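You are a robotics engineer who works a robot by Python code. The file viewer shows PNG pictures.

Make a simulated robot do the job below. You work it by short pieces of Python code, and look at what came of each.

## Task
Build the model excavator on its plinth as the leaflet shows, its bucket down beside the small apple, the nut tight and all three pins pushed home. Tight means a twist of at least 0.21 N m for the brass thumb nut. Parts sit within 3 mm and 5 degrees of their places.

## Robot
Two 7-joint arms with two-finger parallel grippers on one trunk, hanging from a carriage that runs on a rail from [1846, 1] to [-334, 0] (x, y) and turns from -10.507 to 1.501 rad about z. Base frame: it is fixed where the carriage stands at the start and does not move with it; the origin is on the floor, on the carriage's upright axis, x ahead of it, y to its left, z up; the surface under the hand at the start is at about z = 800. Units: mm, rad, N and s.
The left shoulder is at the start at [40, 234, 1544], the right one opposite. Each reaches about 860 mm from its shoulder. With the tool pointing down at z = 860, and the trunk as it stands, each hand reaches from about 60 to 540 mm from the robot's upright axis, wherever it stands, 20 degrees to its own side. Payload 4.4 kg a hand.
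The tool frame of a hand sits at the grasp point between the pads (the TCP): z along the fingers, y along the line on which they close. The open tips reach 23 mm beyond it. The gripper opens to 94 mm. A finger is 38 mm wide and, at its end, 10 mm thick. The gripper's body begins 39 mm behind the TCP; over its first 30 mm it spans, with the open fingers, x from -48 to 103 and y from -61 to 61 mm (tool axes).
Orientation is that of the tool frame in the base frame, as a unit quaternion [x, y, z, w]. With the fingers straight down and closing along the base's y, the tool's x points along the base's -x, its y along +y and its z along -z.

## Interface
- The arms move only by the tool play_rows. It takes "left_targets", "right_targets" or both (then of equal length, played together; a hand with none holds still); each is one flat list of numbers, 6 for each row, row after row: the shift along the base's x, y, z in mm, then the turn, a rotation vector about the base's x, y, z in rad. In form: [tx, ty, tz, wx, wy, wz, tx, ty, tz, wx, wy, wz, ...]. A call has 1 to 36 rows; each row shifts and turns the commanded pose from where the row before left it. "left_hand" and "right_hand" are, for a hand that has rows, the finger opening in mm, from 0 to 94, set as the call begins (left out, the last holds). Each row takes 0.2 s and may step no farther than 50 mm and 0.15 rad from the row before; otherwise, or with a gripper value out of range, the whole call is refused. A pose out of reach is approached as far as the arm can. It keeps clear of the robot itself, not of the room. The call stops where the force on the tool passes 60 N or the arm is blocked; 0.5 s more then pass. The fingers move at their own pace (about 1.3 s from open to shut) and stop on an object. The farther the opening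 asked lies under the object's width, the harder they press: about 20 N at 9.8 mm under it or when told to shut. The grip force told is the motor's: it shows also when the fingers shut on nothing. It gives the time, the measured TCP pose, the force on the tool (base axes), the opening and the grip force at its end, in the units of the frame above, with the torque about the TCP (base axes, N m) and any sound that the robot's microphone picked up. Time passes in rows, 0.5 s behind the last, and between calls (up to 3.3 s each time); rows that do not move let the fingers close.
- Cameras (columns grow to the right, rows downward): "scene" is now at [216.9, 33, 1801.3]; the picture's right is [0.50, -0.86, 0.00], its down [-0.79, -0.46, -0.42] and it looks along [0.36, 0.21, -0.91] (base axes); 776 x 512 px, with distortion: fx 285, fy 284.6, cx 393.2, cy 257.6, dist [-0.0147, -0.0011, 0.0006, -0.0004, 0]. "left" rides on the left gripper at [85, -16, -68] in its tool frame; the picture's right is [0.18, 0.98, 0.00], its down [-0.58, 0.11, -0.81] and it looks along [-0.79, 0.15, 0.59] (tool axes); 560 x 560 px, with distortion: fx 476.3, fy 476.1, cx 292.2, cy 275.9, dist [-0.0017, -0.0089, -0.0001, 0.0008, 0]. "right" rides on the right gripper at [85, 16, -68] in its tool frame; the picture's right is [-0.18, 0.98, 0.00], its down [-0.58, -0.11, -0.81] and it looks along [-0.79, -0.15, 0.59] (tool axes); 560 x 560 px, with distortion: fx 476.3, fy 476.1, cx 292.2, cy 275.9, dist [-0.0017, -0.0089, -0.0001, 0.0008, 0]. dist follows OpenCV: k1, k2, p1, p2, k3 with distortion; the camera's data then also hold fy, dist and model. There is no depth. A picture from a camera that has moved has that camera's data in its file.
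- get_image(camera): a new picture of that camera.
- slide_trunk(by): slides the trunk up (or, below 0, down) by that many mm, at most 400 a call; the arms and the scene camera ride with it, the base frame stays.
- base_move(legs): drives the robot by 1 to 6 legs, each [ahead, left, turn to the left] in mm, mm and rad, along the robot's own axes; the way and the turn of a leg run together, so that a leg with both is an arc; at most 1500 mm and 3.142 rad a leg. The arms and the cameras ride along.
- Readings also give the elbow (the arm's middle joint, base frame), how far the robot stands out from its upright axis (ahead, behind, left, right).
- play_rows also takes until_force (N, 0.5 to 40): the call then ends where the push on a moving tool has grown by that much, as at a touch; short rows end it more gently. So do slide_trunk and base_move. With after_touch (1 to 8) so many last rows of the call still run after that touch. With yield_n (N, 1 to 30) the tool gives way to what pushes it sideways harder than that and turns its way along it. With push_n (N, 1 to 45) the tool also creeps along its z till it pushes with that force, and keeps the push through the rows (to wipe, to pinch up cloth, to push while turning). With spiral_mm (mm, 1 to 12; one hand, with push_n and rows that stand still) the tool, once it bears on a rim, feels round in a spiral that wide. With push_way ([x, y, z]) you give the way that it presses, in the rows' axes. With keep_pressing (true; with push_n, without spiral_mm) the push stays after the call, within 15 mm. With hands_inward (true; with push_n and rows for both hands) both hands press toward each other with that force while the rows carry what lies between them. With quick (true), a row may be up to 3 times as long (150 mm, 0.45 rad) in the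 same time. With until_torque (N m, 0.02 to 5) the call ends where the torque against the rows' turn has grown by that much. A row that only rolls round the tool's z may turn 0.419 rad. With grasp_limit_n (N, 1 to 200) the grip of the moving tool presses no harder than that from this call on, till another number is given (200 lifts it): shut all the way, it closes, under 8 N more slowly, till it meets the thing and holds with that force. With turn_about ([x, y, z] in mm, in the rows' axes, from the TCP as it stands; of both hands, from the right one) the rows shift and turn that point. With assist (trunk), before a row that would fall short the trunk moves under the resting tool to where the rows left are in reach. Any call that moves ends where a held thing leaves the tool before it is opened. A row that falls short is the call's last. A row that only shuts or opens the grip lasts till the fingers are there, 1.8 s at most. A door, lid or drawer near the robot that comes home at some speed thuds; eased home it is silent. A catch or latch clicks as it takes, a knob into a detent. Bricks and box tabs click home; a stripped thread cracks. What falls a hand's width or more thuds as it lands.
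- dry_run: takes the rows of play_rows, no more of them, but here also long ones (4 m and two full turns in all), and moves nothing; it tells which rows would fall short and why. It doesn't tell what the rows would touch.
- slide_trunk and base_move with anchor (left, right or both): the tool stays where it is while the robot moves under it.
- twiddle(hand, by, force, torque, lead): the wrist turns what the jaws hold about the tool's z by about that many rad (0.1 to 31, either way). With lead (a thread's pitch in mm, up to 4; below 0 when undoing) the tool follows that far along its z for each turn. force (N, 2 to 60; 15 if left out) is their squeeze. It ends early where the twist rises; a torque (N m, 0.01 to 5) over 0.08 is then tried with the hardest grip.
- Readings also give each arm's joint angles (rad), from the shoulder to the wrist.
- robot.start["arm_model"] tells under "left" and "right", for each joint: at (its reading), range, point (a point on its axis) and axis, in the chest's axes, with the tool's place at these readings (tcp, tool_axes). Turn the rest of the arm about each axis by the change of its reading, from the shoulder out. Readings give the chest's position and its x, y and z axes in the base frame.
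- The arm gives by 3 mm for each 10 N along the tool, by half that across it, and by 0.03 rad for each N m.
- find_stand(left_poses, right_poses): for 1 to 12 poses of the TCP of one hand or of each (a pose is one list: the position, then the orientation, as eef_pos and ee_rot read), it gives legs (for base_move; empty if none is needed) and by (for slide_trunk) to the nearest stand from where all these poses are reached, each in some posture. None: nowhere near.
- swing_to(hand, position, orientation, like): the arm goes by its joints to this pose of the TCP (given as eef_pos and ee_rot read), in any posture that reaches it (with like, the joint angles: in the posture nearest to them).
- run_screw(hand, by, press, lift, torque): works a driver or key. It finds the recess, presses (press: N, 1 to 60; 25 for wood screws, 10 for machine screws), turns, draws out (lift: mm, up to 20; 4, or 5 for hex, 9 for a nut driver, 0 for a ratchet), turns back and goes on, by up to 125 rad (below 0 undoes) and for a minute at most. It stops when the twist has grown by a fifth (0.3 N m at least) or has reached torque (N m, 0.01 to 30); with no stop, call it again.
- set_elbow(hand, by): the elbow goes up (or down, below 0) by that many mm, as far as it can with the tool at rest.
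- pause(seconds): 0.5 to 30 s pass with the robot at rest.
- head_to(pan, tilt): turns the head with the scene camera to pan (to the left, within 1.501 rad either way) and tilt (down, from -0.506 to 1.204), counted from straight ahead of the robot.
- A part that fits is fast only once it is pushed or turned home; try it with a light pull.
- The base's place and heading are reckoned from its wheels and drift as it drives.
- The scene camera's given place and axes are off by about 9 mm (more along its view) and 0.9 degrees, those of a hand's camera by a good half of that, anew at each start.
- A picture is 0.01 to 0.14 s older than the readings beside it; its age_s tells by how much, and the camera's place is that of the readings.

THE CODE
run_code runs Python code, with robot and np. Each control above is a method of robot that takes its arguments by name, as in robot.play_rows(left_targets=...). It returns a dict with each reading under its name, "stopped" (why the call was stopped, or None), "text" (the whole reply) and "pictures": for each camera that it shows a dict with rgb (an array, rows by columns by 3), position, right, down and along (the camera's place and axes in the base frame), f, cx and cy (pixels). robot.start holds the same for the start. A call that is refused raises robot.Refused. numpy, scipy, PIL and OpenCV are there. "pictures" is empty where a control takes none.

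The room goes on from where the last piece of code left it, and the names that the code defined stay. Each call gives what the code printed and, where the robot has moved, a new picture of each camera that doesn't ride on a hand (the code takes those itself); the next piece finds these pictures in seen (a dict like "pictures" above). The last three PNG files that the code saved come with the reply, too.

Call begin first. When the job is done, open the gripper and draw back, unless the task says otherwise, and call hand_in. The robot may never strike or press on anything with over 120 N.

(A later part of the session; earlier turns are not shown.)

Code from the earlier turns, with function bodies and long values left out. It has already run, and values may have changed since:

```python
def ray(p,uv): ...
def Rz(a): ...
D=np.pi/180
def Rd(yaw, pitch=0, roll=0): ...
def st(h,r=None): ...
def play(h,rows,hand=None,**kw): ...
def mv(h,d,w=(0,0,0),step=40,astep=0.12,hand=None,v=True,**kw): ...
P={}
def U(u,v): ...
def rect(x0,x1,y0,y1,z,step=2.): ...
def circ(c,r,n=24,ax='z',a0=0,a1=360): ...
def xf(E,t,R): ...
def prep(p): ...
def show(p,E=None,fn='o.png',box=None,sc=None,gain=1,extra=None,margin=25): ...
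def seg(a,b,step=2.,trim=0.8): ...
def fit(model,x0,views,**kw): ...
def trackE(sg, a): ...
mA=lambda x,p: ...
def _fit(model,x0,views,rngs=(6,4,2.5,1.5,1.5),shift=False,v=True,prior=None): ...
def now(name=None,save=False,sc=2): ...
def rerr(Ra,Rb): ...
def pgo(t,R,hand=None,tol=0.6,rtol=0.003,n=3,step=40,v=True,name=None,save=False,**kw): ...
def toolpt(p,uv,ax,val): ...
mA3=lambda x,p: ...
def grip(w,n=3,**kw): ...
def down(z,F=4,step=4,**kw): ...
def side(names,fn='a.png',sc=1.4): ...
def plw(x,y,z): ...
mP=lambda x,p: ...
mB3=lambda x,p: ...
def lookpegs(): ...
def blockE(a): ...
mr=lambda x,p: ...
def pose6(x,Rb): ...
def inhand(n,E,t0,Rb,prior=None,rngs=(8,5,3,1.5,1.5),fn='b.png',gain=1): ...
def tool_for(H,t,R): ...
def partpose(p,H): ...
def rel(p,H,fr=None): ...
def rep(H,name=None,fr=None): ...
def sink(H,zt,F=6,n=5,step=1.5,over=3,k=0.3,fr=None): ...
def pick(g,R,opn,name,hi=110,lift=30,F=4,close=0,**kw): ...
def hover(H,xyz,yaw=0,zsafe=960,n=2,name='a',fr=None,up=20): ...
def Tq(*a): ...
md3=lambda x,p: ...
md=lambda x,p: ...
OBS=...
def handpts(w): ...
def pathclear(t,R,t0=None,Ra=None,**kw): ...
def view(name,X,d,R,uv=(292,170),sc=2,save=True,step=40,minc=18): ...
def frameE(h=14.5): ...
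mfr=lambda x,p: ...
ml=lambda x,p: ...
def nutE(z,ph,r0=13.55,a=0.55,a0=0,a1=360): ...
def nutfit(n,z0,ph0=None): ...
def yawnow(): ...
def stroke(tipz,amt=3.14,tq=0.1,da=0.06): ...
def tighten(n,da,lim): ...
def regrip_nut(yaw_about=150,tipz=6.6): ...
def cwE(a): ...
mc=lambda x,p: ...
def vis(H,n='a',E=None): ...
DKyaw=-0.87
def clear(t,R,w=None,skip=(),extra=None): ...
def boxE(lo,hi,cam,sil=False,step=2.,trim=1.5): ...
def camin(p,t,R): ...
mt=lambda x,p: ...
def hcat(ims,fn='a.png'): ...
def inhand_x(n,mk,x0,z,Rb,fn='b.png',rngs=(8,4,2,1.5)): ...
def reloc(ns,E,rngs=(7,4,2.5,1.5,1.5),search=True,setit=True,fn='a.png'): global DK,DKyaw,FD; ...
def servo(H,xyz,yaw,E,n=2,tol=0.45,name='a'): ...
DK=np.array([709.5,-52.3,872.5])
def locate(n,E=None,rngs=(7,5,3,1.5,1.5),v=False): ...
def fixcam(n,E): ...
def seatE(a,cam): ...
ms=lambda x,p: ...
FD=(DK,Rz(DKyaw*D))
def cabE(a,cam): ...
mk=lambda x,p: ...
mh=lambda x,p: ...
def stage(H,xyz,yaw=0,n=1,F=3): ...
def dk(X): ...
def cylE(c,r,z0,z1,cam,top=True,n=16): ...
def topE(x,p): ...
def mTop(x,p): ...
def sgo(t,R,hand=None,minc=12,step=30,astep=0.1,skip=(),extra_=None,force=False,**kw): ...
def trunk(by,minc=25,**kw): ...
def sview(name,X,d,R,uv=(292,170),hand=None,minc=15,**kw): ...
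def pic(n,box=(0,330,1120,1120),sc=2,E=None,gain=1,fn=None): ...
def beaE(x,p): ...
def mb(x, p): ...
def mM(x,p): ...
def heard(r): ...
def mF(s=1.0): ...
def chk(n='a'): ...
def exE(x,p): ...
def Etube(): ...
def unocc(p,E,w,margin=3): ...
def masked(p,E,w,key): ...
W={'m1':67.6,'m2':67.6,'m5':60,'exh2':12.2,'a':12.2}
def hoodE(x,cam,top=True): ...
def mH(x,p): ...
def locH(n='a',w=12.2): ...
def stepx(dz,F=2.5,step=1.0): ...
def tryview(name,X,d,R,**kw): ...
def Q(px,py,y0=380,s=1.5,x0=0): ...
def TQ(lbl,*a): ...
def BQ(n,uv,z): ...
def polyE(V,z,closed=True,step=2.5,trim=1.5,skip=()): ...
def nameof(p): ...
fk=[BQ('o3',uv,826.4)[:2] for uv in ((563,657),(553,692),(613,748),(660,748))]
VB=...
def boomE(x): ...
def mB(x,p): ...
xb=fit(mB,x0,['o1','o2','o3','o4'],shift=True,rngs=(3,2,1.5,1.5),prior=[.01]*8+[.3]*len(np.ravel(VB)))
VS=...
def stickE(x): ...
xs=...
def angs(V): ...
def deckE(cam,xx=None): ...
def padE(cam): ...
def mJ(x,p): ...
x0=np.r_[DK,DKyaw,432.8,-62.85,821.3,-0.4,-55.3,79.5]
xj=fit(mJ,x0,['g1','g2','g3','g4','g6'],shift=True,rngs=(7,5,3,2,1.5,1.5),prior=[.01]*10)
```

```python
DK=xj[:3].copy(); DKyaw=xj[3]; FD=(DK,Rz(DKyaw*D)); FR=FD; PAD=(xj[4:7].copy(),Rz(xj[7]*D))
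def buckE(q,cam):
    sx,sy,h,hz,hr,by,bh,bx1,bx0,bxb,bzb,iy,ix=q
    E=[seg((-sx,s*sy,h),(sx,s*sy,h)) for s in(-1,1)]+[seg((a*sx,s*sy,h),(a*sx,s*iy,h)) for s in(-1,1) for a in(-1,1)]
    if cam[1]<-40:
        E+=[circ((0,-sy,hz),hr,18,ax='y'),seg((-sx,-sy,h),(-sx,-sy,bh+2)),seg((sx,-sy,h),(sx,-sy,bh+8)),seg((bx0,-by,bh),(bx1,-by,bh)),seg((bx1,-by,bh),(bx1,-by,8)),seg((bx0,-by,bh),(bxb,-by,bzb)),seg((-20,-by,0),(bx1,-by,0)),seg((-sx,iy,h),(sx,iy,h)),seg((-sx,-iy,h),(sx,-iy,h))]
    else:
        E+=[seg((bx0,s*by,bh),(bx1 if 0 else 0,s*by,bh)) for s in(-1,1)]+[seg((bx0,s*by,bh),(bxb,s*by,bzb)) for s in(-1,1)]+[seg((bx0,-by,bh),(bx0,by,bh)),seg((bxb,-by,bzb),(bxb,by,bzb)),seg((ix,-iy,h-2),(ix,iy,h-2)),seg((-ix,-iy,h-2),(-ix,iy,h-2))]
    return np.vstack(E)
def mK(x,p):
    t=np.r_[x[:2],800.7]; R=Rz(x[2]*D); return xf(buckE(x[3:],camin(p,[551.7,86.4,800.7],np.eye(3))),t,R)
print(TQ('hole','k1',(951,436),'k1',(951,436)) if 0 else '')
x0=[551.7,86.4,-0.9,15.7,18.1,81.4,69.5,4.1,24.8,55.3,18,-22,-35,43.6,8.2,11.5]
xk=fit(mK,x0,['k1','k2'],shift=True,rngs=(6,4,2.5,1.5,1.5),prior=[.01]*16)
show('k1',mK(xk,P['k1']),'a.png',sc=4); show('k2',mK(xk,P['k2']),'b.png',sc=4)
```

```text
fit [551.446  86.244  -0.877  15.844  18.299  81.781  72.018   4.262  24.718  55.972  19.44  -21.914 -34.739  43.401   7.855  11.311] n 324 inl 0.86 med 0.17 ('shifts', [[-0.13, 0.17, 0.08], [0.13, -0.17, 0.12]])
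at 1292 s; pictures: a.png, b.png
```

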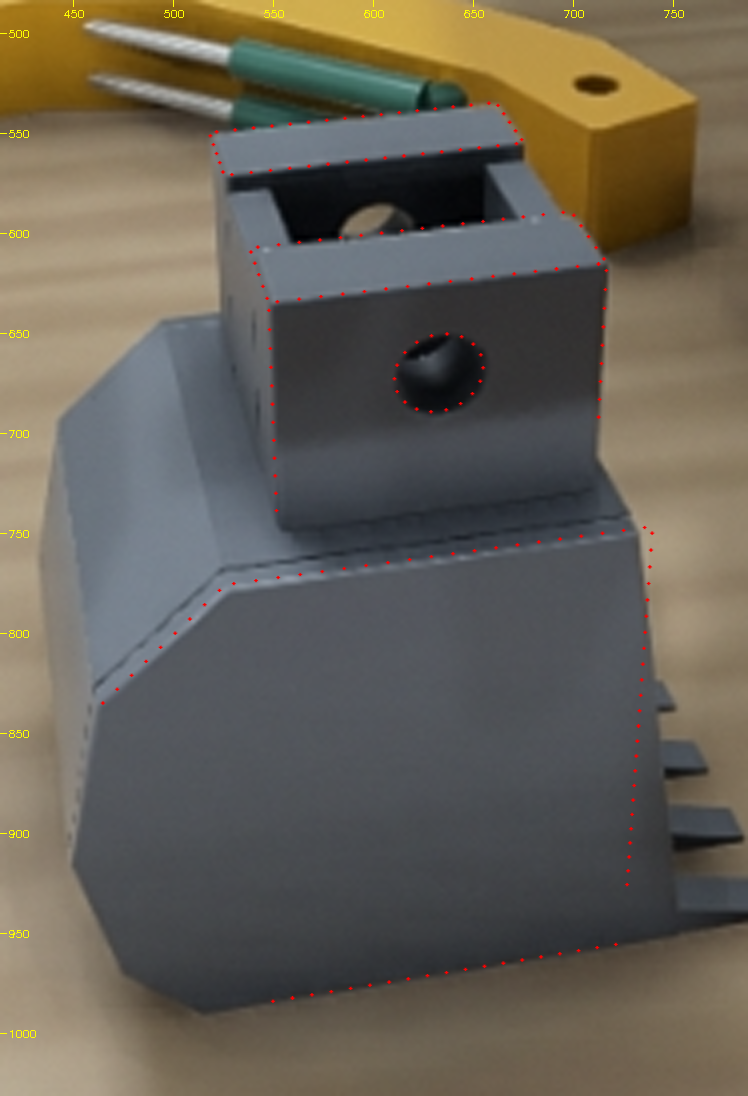

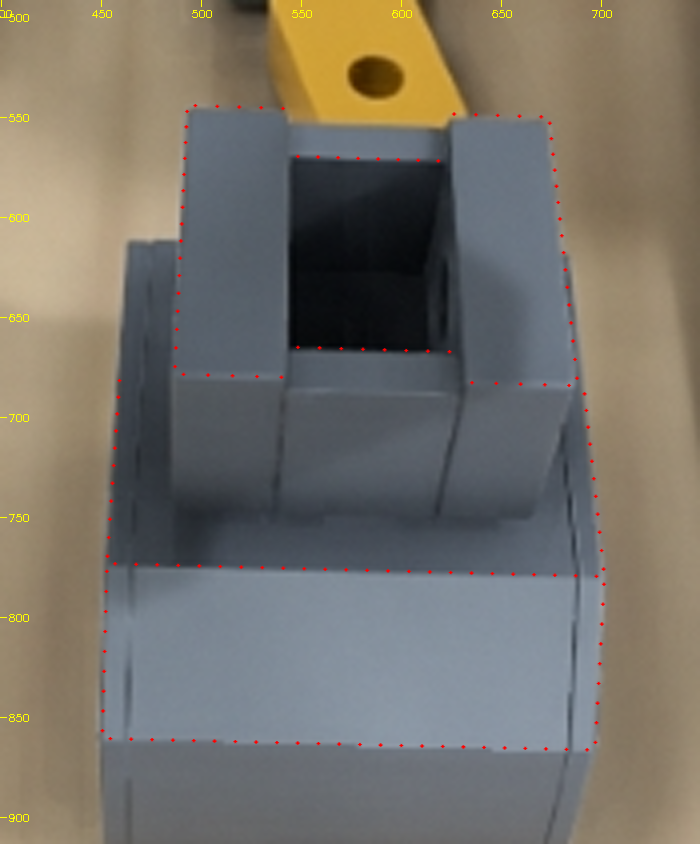

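```python
sgo([600,-60,1020],Rd(30,0),hand=54)
g=np.array([xk[0],xk[1],884.5]); R=Rd(xk[2],0)
print(clear(g,R,54,skip=('bucket',)))
sgo(g+[0,0,90],R)
p=pick(g,R,54,'buck',hi=60,lift=40)
pic('buck',box=(200,380,1000,1120),sc=3)
```

```text
(44.5, 'deck')
  err [0.33 0.67 0.8 ] [-0.3  2.6  0.1] mrad
  err [-0.35 -0.74 -0.19] [0.7 2.2 0.4] mrad
  err [-0.18 -0.83  0.15] [-1.4  2.9 -0.2] mrad
right t 1306.7 pos [551.5  87.  884.4] yaw -0.9 z [ 0.002 -0.    -1.   ] F [0.3, -0.3, 0.7] T [-0.03, 0.0, -0.02] w 36.4 gf 19.9 stop None
    j [0.714, 0.026, -1.915, 1.538, 0.682, -1.304, 1.799] elb [598.1, -220.4, 1156.7] out [637.0, 94.0, 305.0, 301.0] base [324.0, 5.1, -0.019] chest z 1444.7
   >> right joints allow a turn about the tool's z of: [2.094, -5.236]
at grip [ 0.231  0.816 -0.194]
F [0.3, 0.2, -0.9] [0.01, -0.01, -0.03] w 36.4
at 1310 s; pictures: scene, buck.png
```

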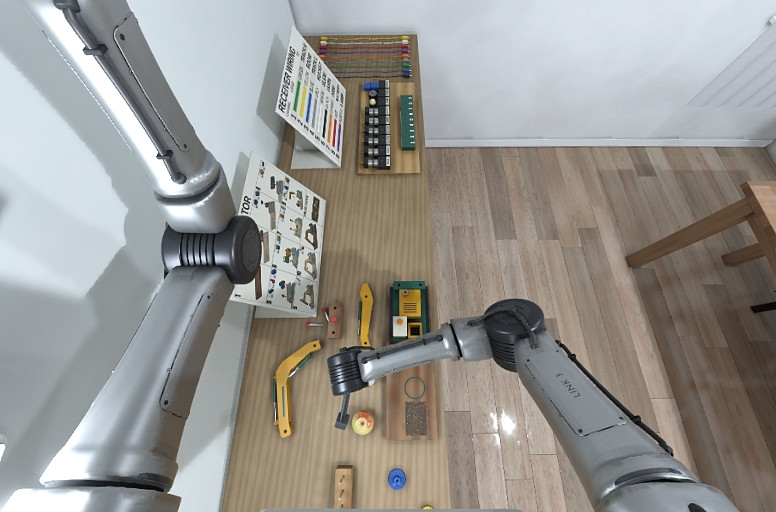

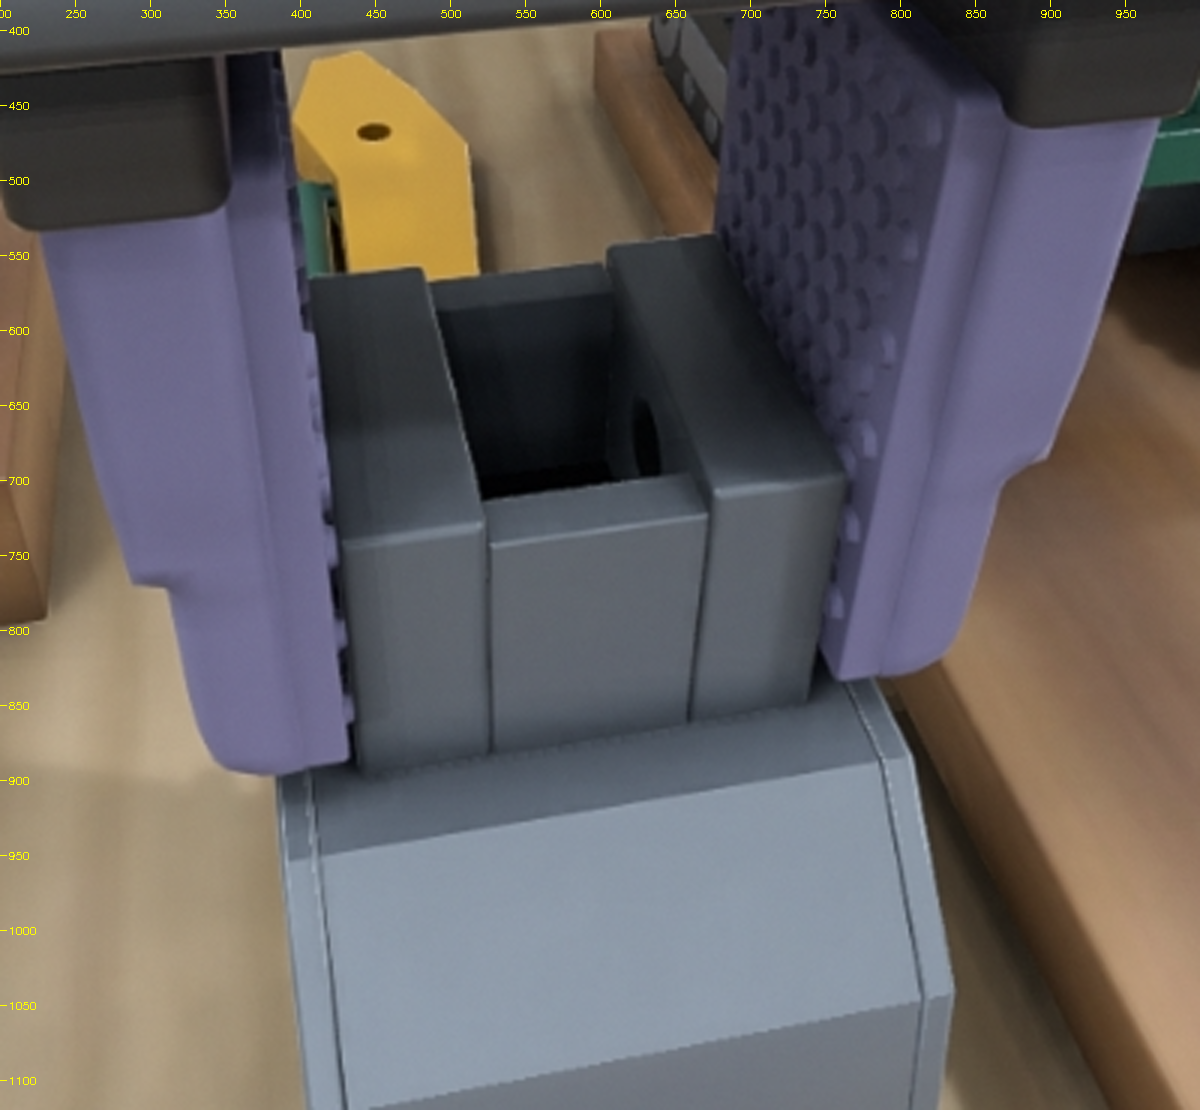

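```python
Ebk=buckE(xk[3:],np.array([-85,-16,150.]))
Rb=Rd(0,0).T
Hk=inhand('buck',Ebk,np.array([0,0,83.8]),Rb,prior=[.05,.05,.05,.1,.1,.1]); print(Hk[0])
sgo([540,60,1000],Rd(0,0))
sgo([470,-55,1000],Rd(0,0))
TK=np.array([-0.3,0.6,0])
p=hover(Hk,TK+[0,0,10],-0.2,zsafe=990,fr=PAD)
rep(Hk,'a',PAD)
def padall(): return np.vstack([rect(-40.8,40.8,-27.75,27.75,0.3),circ((75.6,0,2.3),29,40),rect(-28.3,28.3,29,32.3,3),rect(-28.3,28.3,-32.3,-29,3),seg((-45,-55.7,0),(190,-55.7,0)),seg((-45,79.25,0),(190,79.25,0))])
pic('a',box=(0,380,1120,1120),sc=3,E=xf(padall(),*PAD),fn='b.png')
```

```text
fit [ 1.028 -0.682 83.823  0.536  0.681  0.261] n 105 inl 0.82 med 0.19 
[ 1.028 -0.682 83.823]
  err [ 0.51  0.01 -0.33] [-0.9 -0.8  3.1] mrad
part [-0.83  0.66 10.28] rot [ 0.05  0.05 -0.38] F [0.9, 0.7, -0.6] T [-0.02, 0.01, 0.01] w 36.4
at 1319 s; pictures: scene, b.png
```

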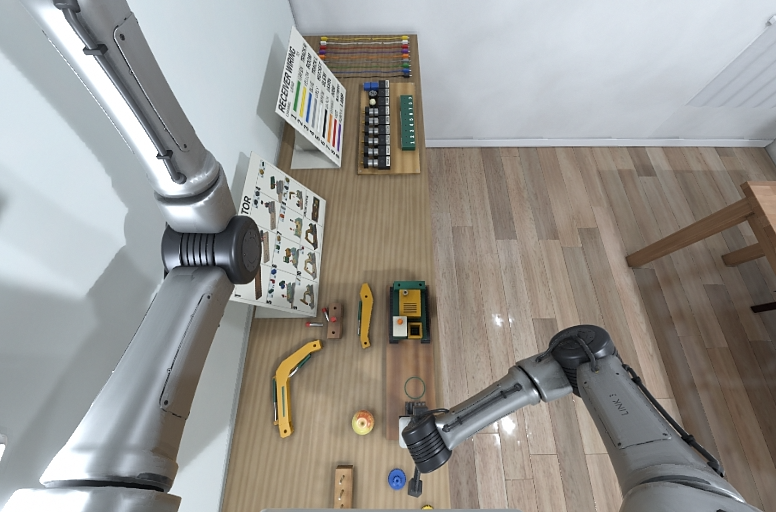

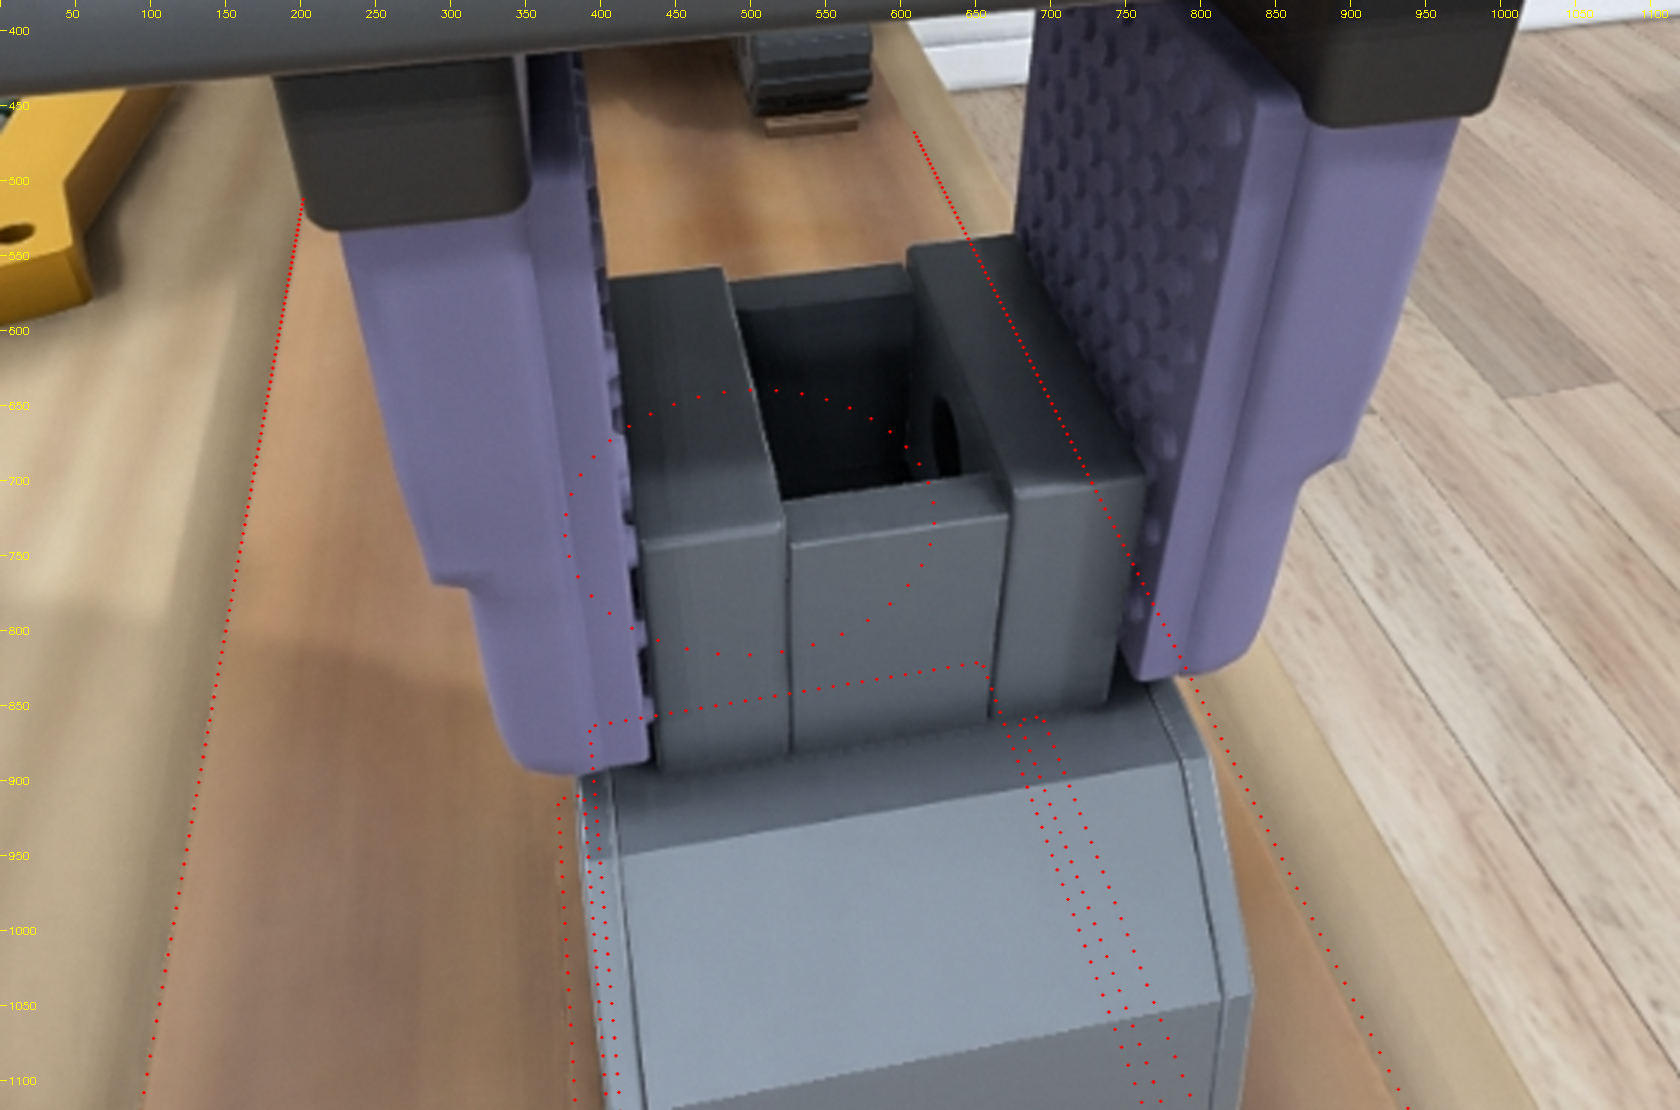

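```python
play('right',[[0.3,0,0,0,0,0]])
r=play('right',[[0,0,-1.2,0,0,0]]*11,until_force=3); heard(r); rep(Hk,'kd',PAD)
r=play('right',[[0]*6]*5,hand=52); heard(r)
r=play('right',[[0,0,6,0,0,0]]*8,until_force=3); heard(r)
OBS['bucket']=(394,470,-89,-36,904)
sgo([425,-100,975],Rd(45,5),hand=94)
tryview('k4',[432,-62,850],215,Rd(90,10))
sgo([425,-100,985],Rd(45,0))
tryview('k5',[432,-62,850],225,Rd(10,-15))
```

```text
stop [] F [-0.1, 0.2, 0.7] T [0.01, 0.0, 0.01] pos [431.4 -62.6 905.3] w 36.4
part [-1.22  0.51  0.44] rot [-0.05  0.12 -0.37] F [-0.1, 0.0, 0.3] T [0.01, 0.05, 0.02] w 36.4
   ran [] F [-0.8, -0.4, -0.3] T [0.01, -0.02, 0.01] pos [432.  -62.2 905.2] w 51.6
   ran [] F [0.1, -1.3, -0.2] T [0.02, 0.0, 0.02] pos [432.2 -62.2 953.1] w 51.6
k4 [ 418.7 -131.7  933.3] (22.5, 'bucket')
k5 [400.3 -56.1 965.7] (36.6, 'bucket')
at 1336 s; pictures: scene, k4.png, k5.png
```

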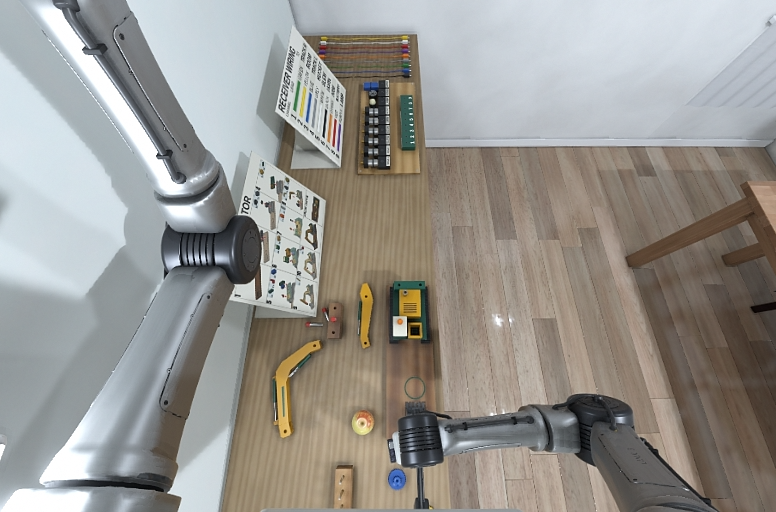

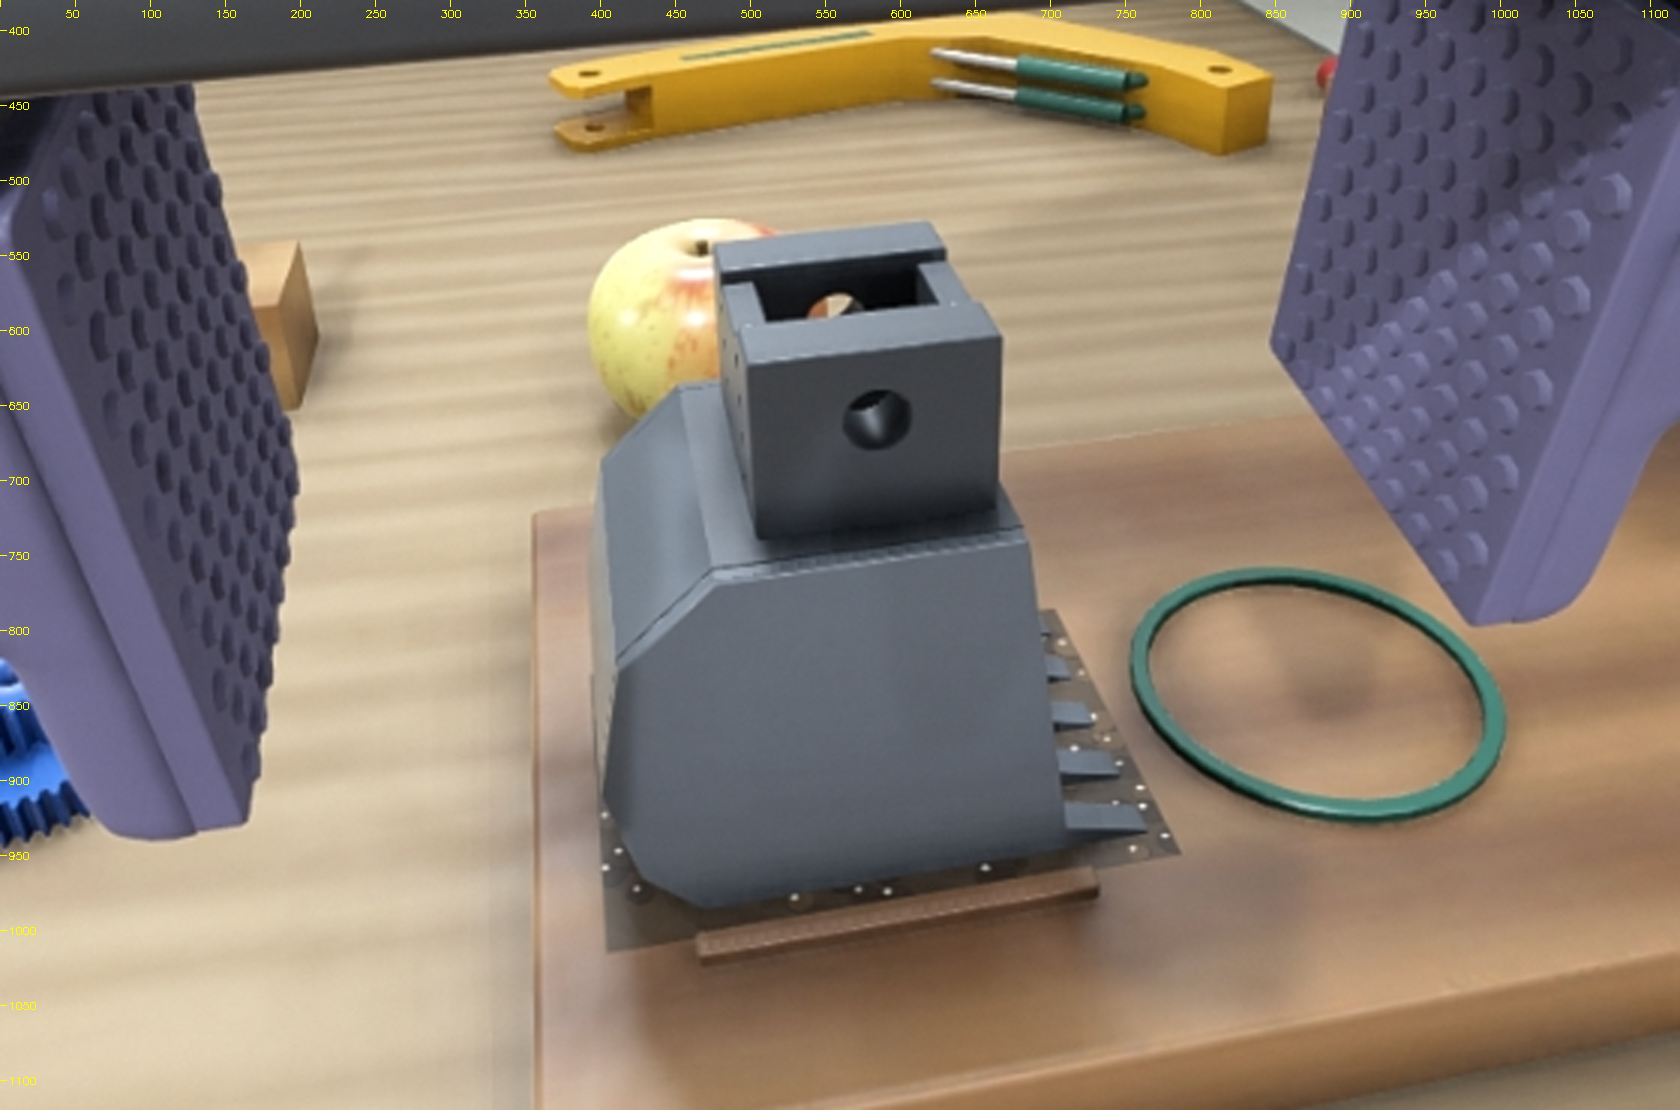

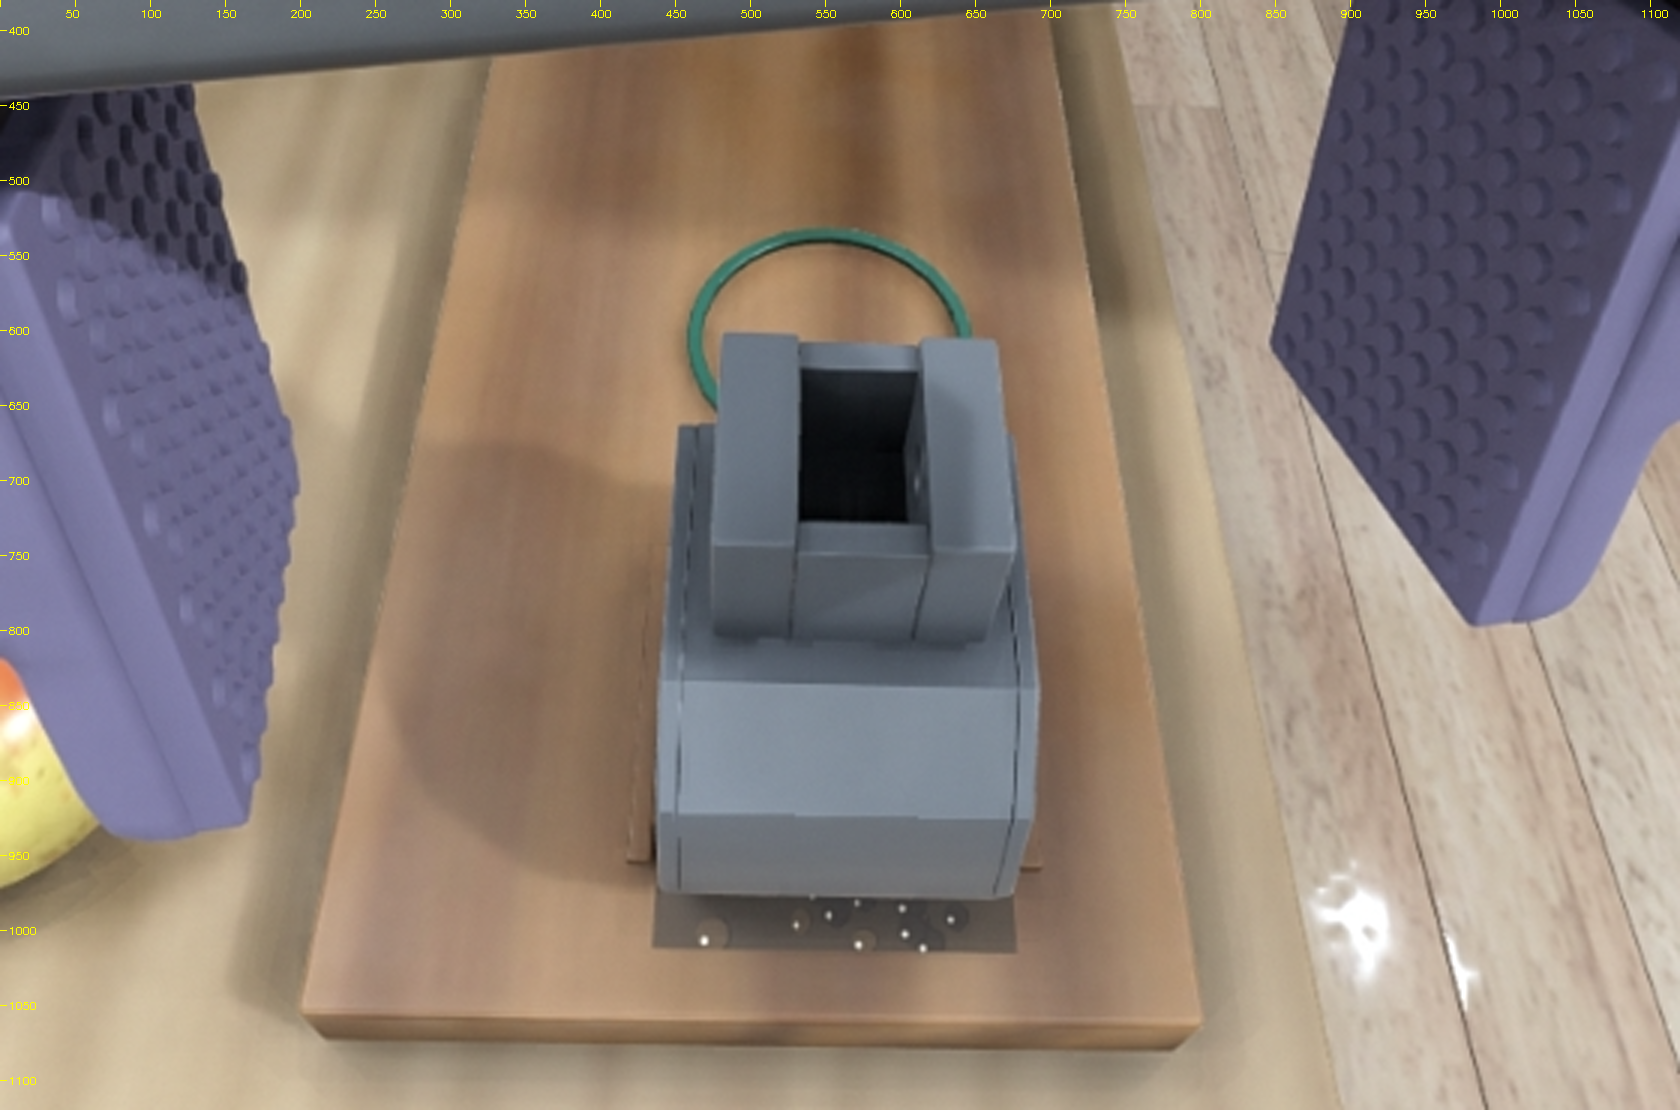

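```python
def buckE2(cam):
    E=buckE(xk[3:],cam); return E[~((abs(E[:,0]-xk[10])<0.01)&(abs(E[:,5])>0.9))]
def mKP(x,p):
    n=nameof(p); t=PAD[0]+PAD[1]@np.r_[x[:2],x[3]]; R=PAD[1]@Rz(x[2]*D)
    E=[xf(buckE2(camin(P[n],*PAD)),t,R)]
    Ep=[seg((-45,-55.7,0),(110,-55.7,0))]
    if n=='k4': Ep+=[seg((40.8,-27.75,.3),(40.8,27.75,.3)),seg((-40.8,-27.75,.3),(-40.8,-10,.3)),seg((-40.8,-27.75,.3),(-30,-27.75,.3)),seg((30,-27.75,.3),(40.8,-27.75,.3)),circ((75.7,0,2.3),29,20,a0=0,a1=170)]
    else: Ep+=[seg((-40.8,-27.75,.3),(-40.8,27.75,.3)),seg((-45,79.25,0),(150,79.25,0)),seg((-40.8,-27.75,.3),(-30,-27.75,.3)),seg((-40.8,27.75,.3),(-30,27.75,.3)),circ((75.7,0,2.3),29,20,a0=-80,a1=80)]
    E.append(xf(np.vstack(Ep),*PAD)); return masked(p,np.vstack(E),94,'KP')
x=fit(mKP,[-0.8,0.6,-0.3,0],['k4','k5'],shift=True,rngs=(5,3,2,1.5,1.5),prior=[.01]*4); xkp=x
# apple
for n in ('g1','k4'): pass
a1=TQ('stem','g1',(618,127),'k4',(701,246))
for n,l,r_ in (('g1',(510,205),(740,195)),):
    o=P[n]['position']; v1=ray(P[n],U(*Q(*l)))[0]; v2=ray(P[n],U(*Q(*r_)))[0]; dist=np.linalg.norm(np.r_[a1[:2],825]-o); print('diam',dist*np.arccos(v1@v2/np.linalg.norm(v1)/np.linalg.norm(v2)))
sgo([400,40,975],Rd(10,-10))
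tryview('ap1',[a1[0],a1[1],828],200,Rd(10,-12))
tryview('ap2',[a1[0],a1[1],828],215,Rd(88,-8))
```

```text
fit [-0.402  1.252 -0.115  0.687] n 668 inl 0.80 med 0.28 ('shifts', [[-0.03, 0.14, 0.06], [-0.34, 0.66, -0.1]])
stem [425.865  80.88  845.851] [0.4, 0.4]
diam 58.23968102777506
ap1 [398.5  86.1 916.2] (37.1, 'apple')
ap2 [413.3  39.  929.3] (44.4, 'gear')
at 1343 s; pictures: scene, ap1.png, ap2.png
```

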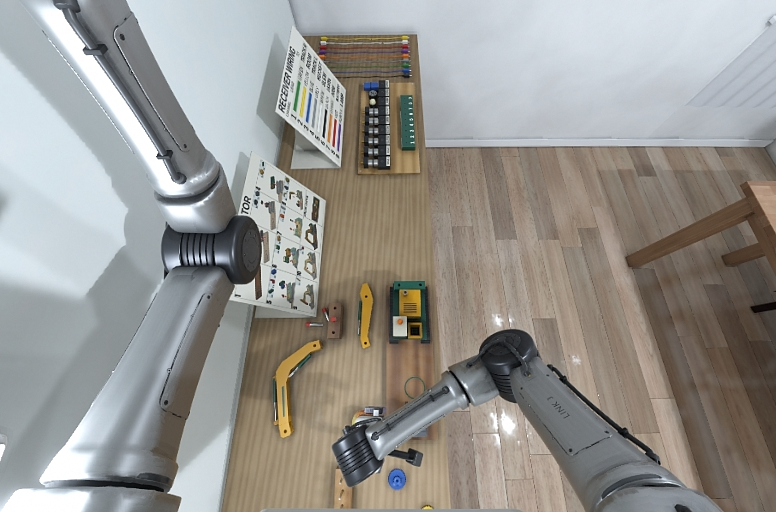

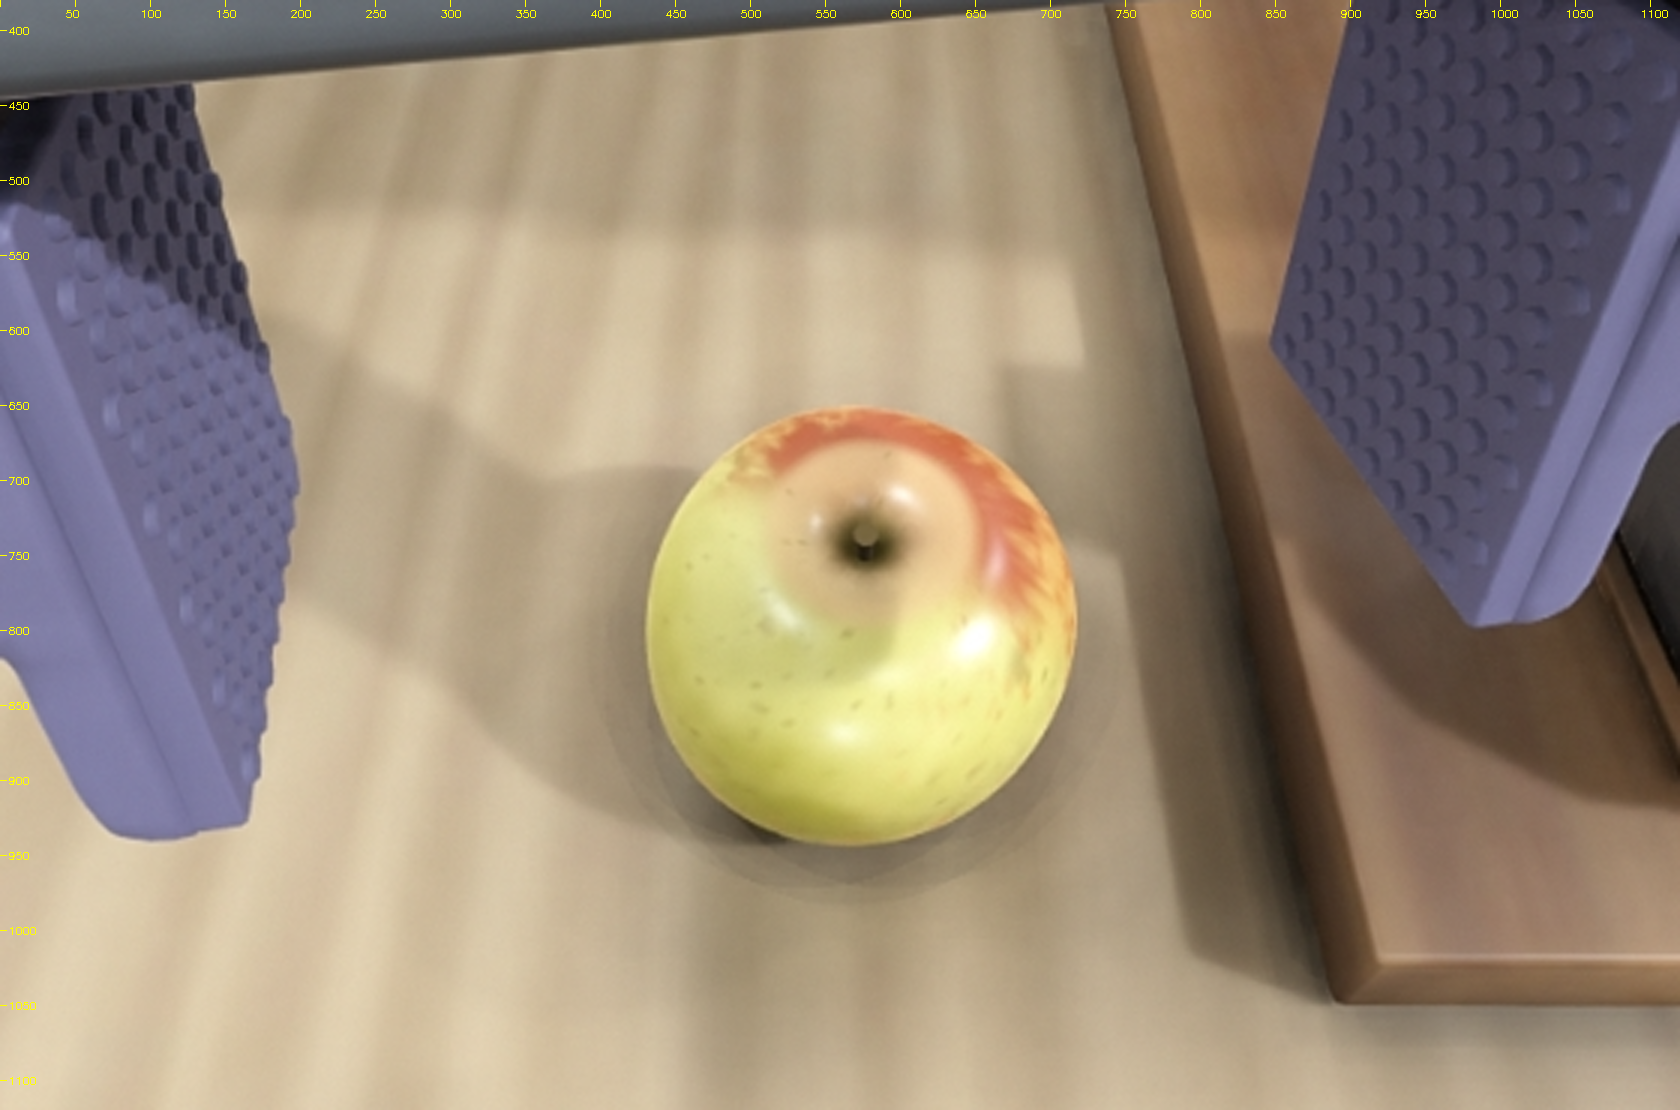

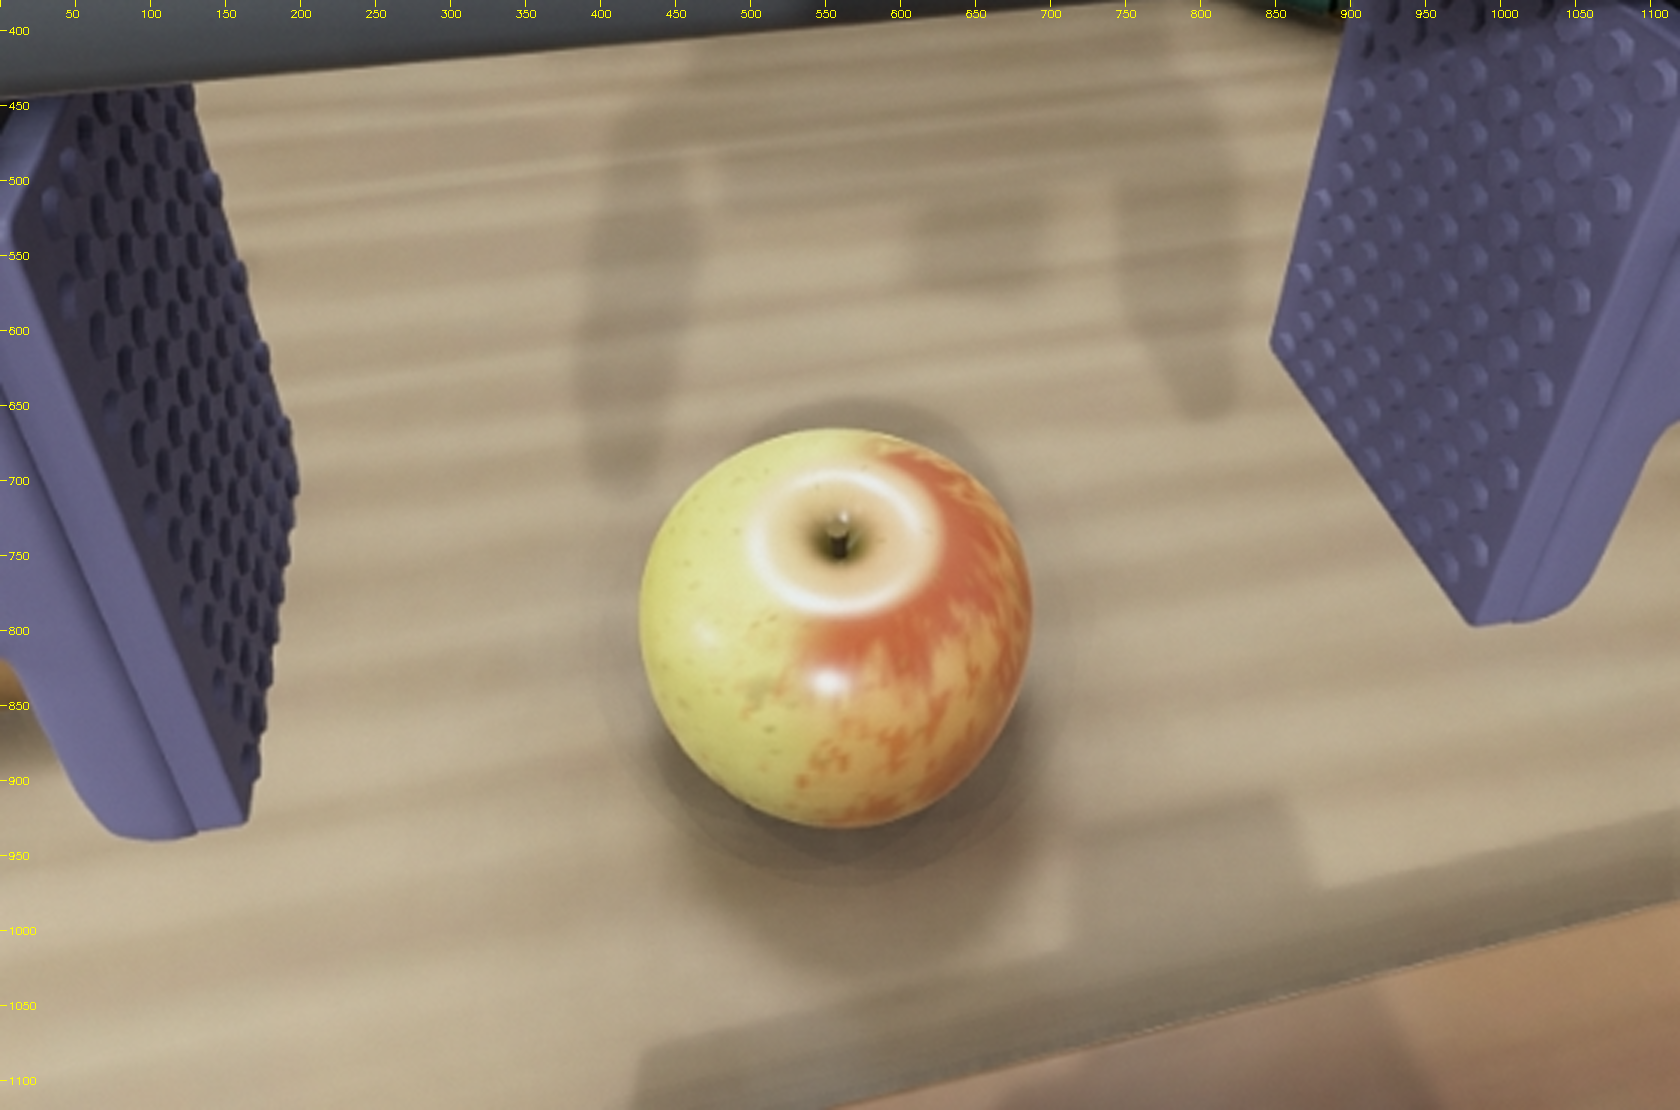

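```python
a1=TQ('stem top','ap1',(866,534),'ap2',(837,528))
a2=TQ('centre','ap1',(861,626),'ap2',(835,628))
OBS['apple']=(396,456,51,111,853)
R=Rd(180,0); g=np.array([a2[0],a2[1],839.5])
sgo([430,60,960],Rd(135,0)); sgo([g[0],g[1],945],R,hand=82)
print(clear(g,R,82,skip=('apple',)), clear(PAD[0]+[75.7,-0.4,39],R,70,skip=('plinth',)))
p=pick(g,R,82,'app',hi=80,lift=0,grasp_limit_n=8)
pic('app_g',box=(0,380,1120,1120),sc=2)
```

```text
stem top [425.023  79.713 846.887] [0.5, 0.4]
centre [425.366  78.858 822.535] [0.5, 0.5]
(10.9, 'plinth') (0.0, 'bucket')
  err [ 1.75 -1.62 -0.8 ] [-4.8  1.8  0.9] mrad
  err [-0.05  0.69  0.84] [ 4.2  2.2 -1.3] mrad
  err [0.15 1.14 1.02] [5.2 0.3 0.7] mrad
  err [-0.94 -0.91 -0.3 ] [-5.6  1.9 -1.1] mrad
right t 1359.9 pos [426.1  80.1 840.1] yaw -179.9 z [ 0.002  0.006 -1.   ] F [0.4, 0.9, 0.4] T [0.04, 0.01, -0.05] w 56.6 gf 6.7 stop None
    j [0.621, -0.065, -2.197, 1.538, 0.557, -1.236, -1.047] elb [562.3, -188.9, 1132.9] out [637.0, 94.0, 305.0, 299.0] base [324.0, 5.1, -0.019] chest z 1445.1
   >> right joints allow a turn about the tool's z of: [4.712, -2.269]
at grip [0.936 0.918 0.306]
at 1360 s; pictures: scene, app_g.png
```

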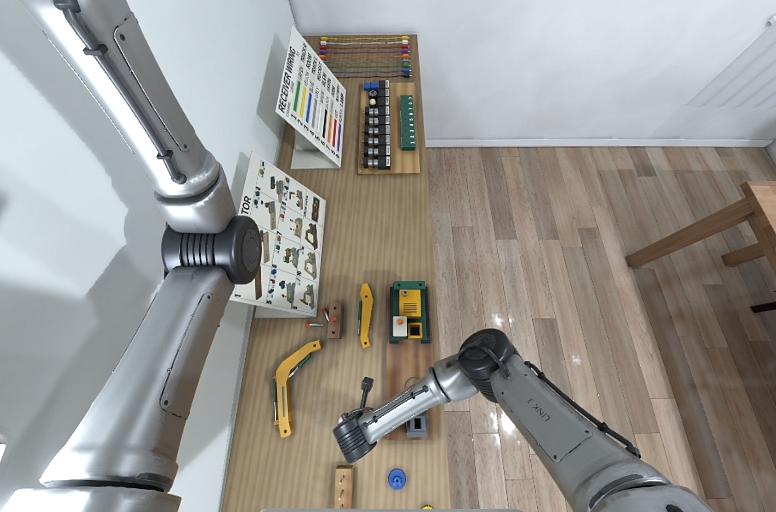

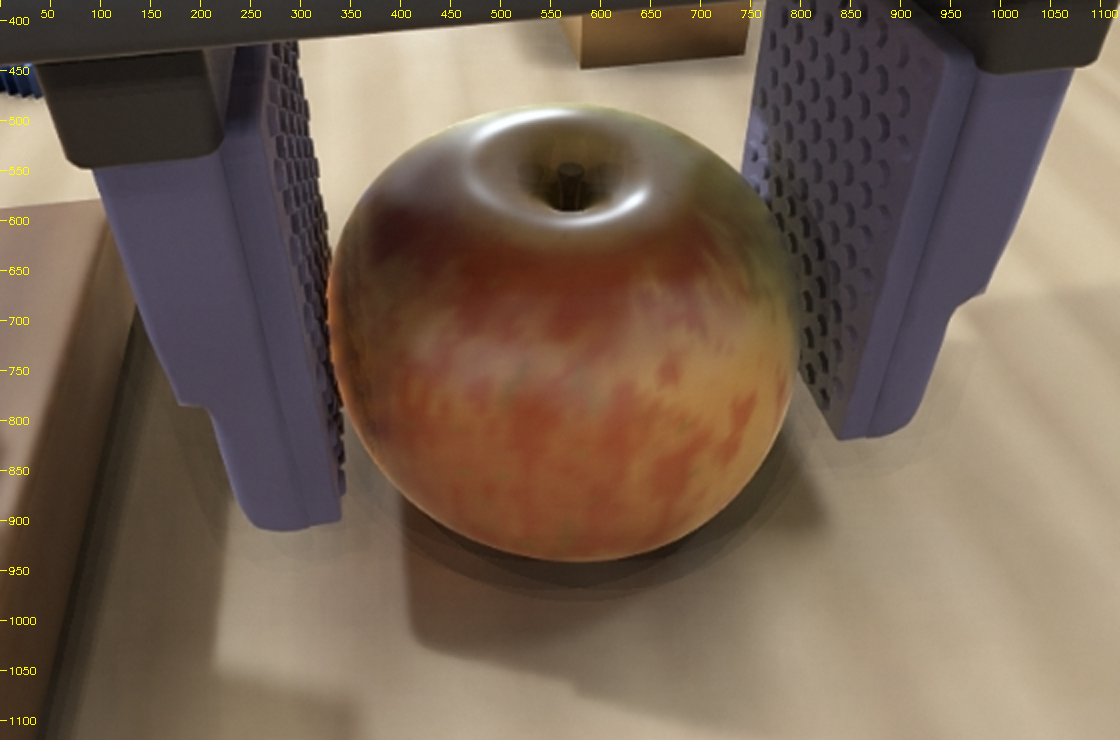

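```python
OBS['bucket']=(415.5,448.5,-81,-43,904); OBS['buckb']=(396,459,-87,-36,878); OBS['teeth']=(450,468,-87,-36,826); OBS.pop('apple')
print(clear(PAD[0]+[75.7,-0.4,39],R,70,skip=('plinth',)))
Ha=(np.array([0.3,0,39.4]),Rd(180,0).T)
r=mv('right',(0,0,25),step=5,v=False); heard(r); now('app')
sgo([g[0]+30,g[1],945],R,step=15)
sgo([515,-60,945],R,step=20)
ring=np.array([75.7,0,0])
p=hover(Ha,ring+[0,0,10],0,zsafe=930,fr=PAD)
rep(Ha,'a',PAD)
pic('a',box=(0,380,1120,1120),sc=2,E=xf(padall(),*PAD),fn='b.png')
```

```text
(11.7, 'bucket')
   ran [] F [-0.4, -0.3, 0.3] T [0.01, 0.03, -0.02] pos [424.9  78.1 864.6] w 56.6
  err [-1.32 -1.62  1.55] [-0.1 -4.2  3.8] mrad
  err [ 0.69  0.17 -0.77] [0.1 4.6 3.1] mrad
  err [1.16 0.26 0.  ] [-0.6 -4.1 -5.6] mrad
part [74.44 -0.25  9.99] rot [0.03 0.23 0.32] F [-0.7, 1.2, -0.2] T [0.03, 0.01, 0.02] w 56.6
at 1374 s; pictures: scene, b.png
```

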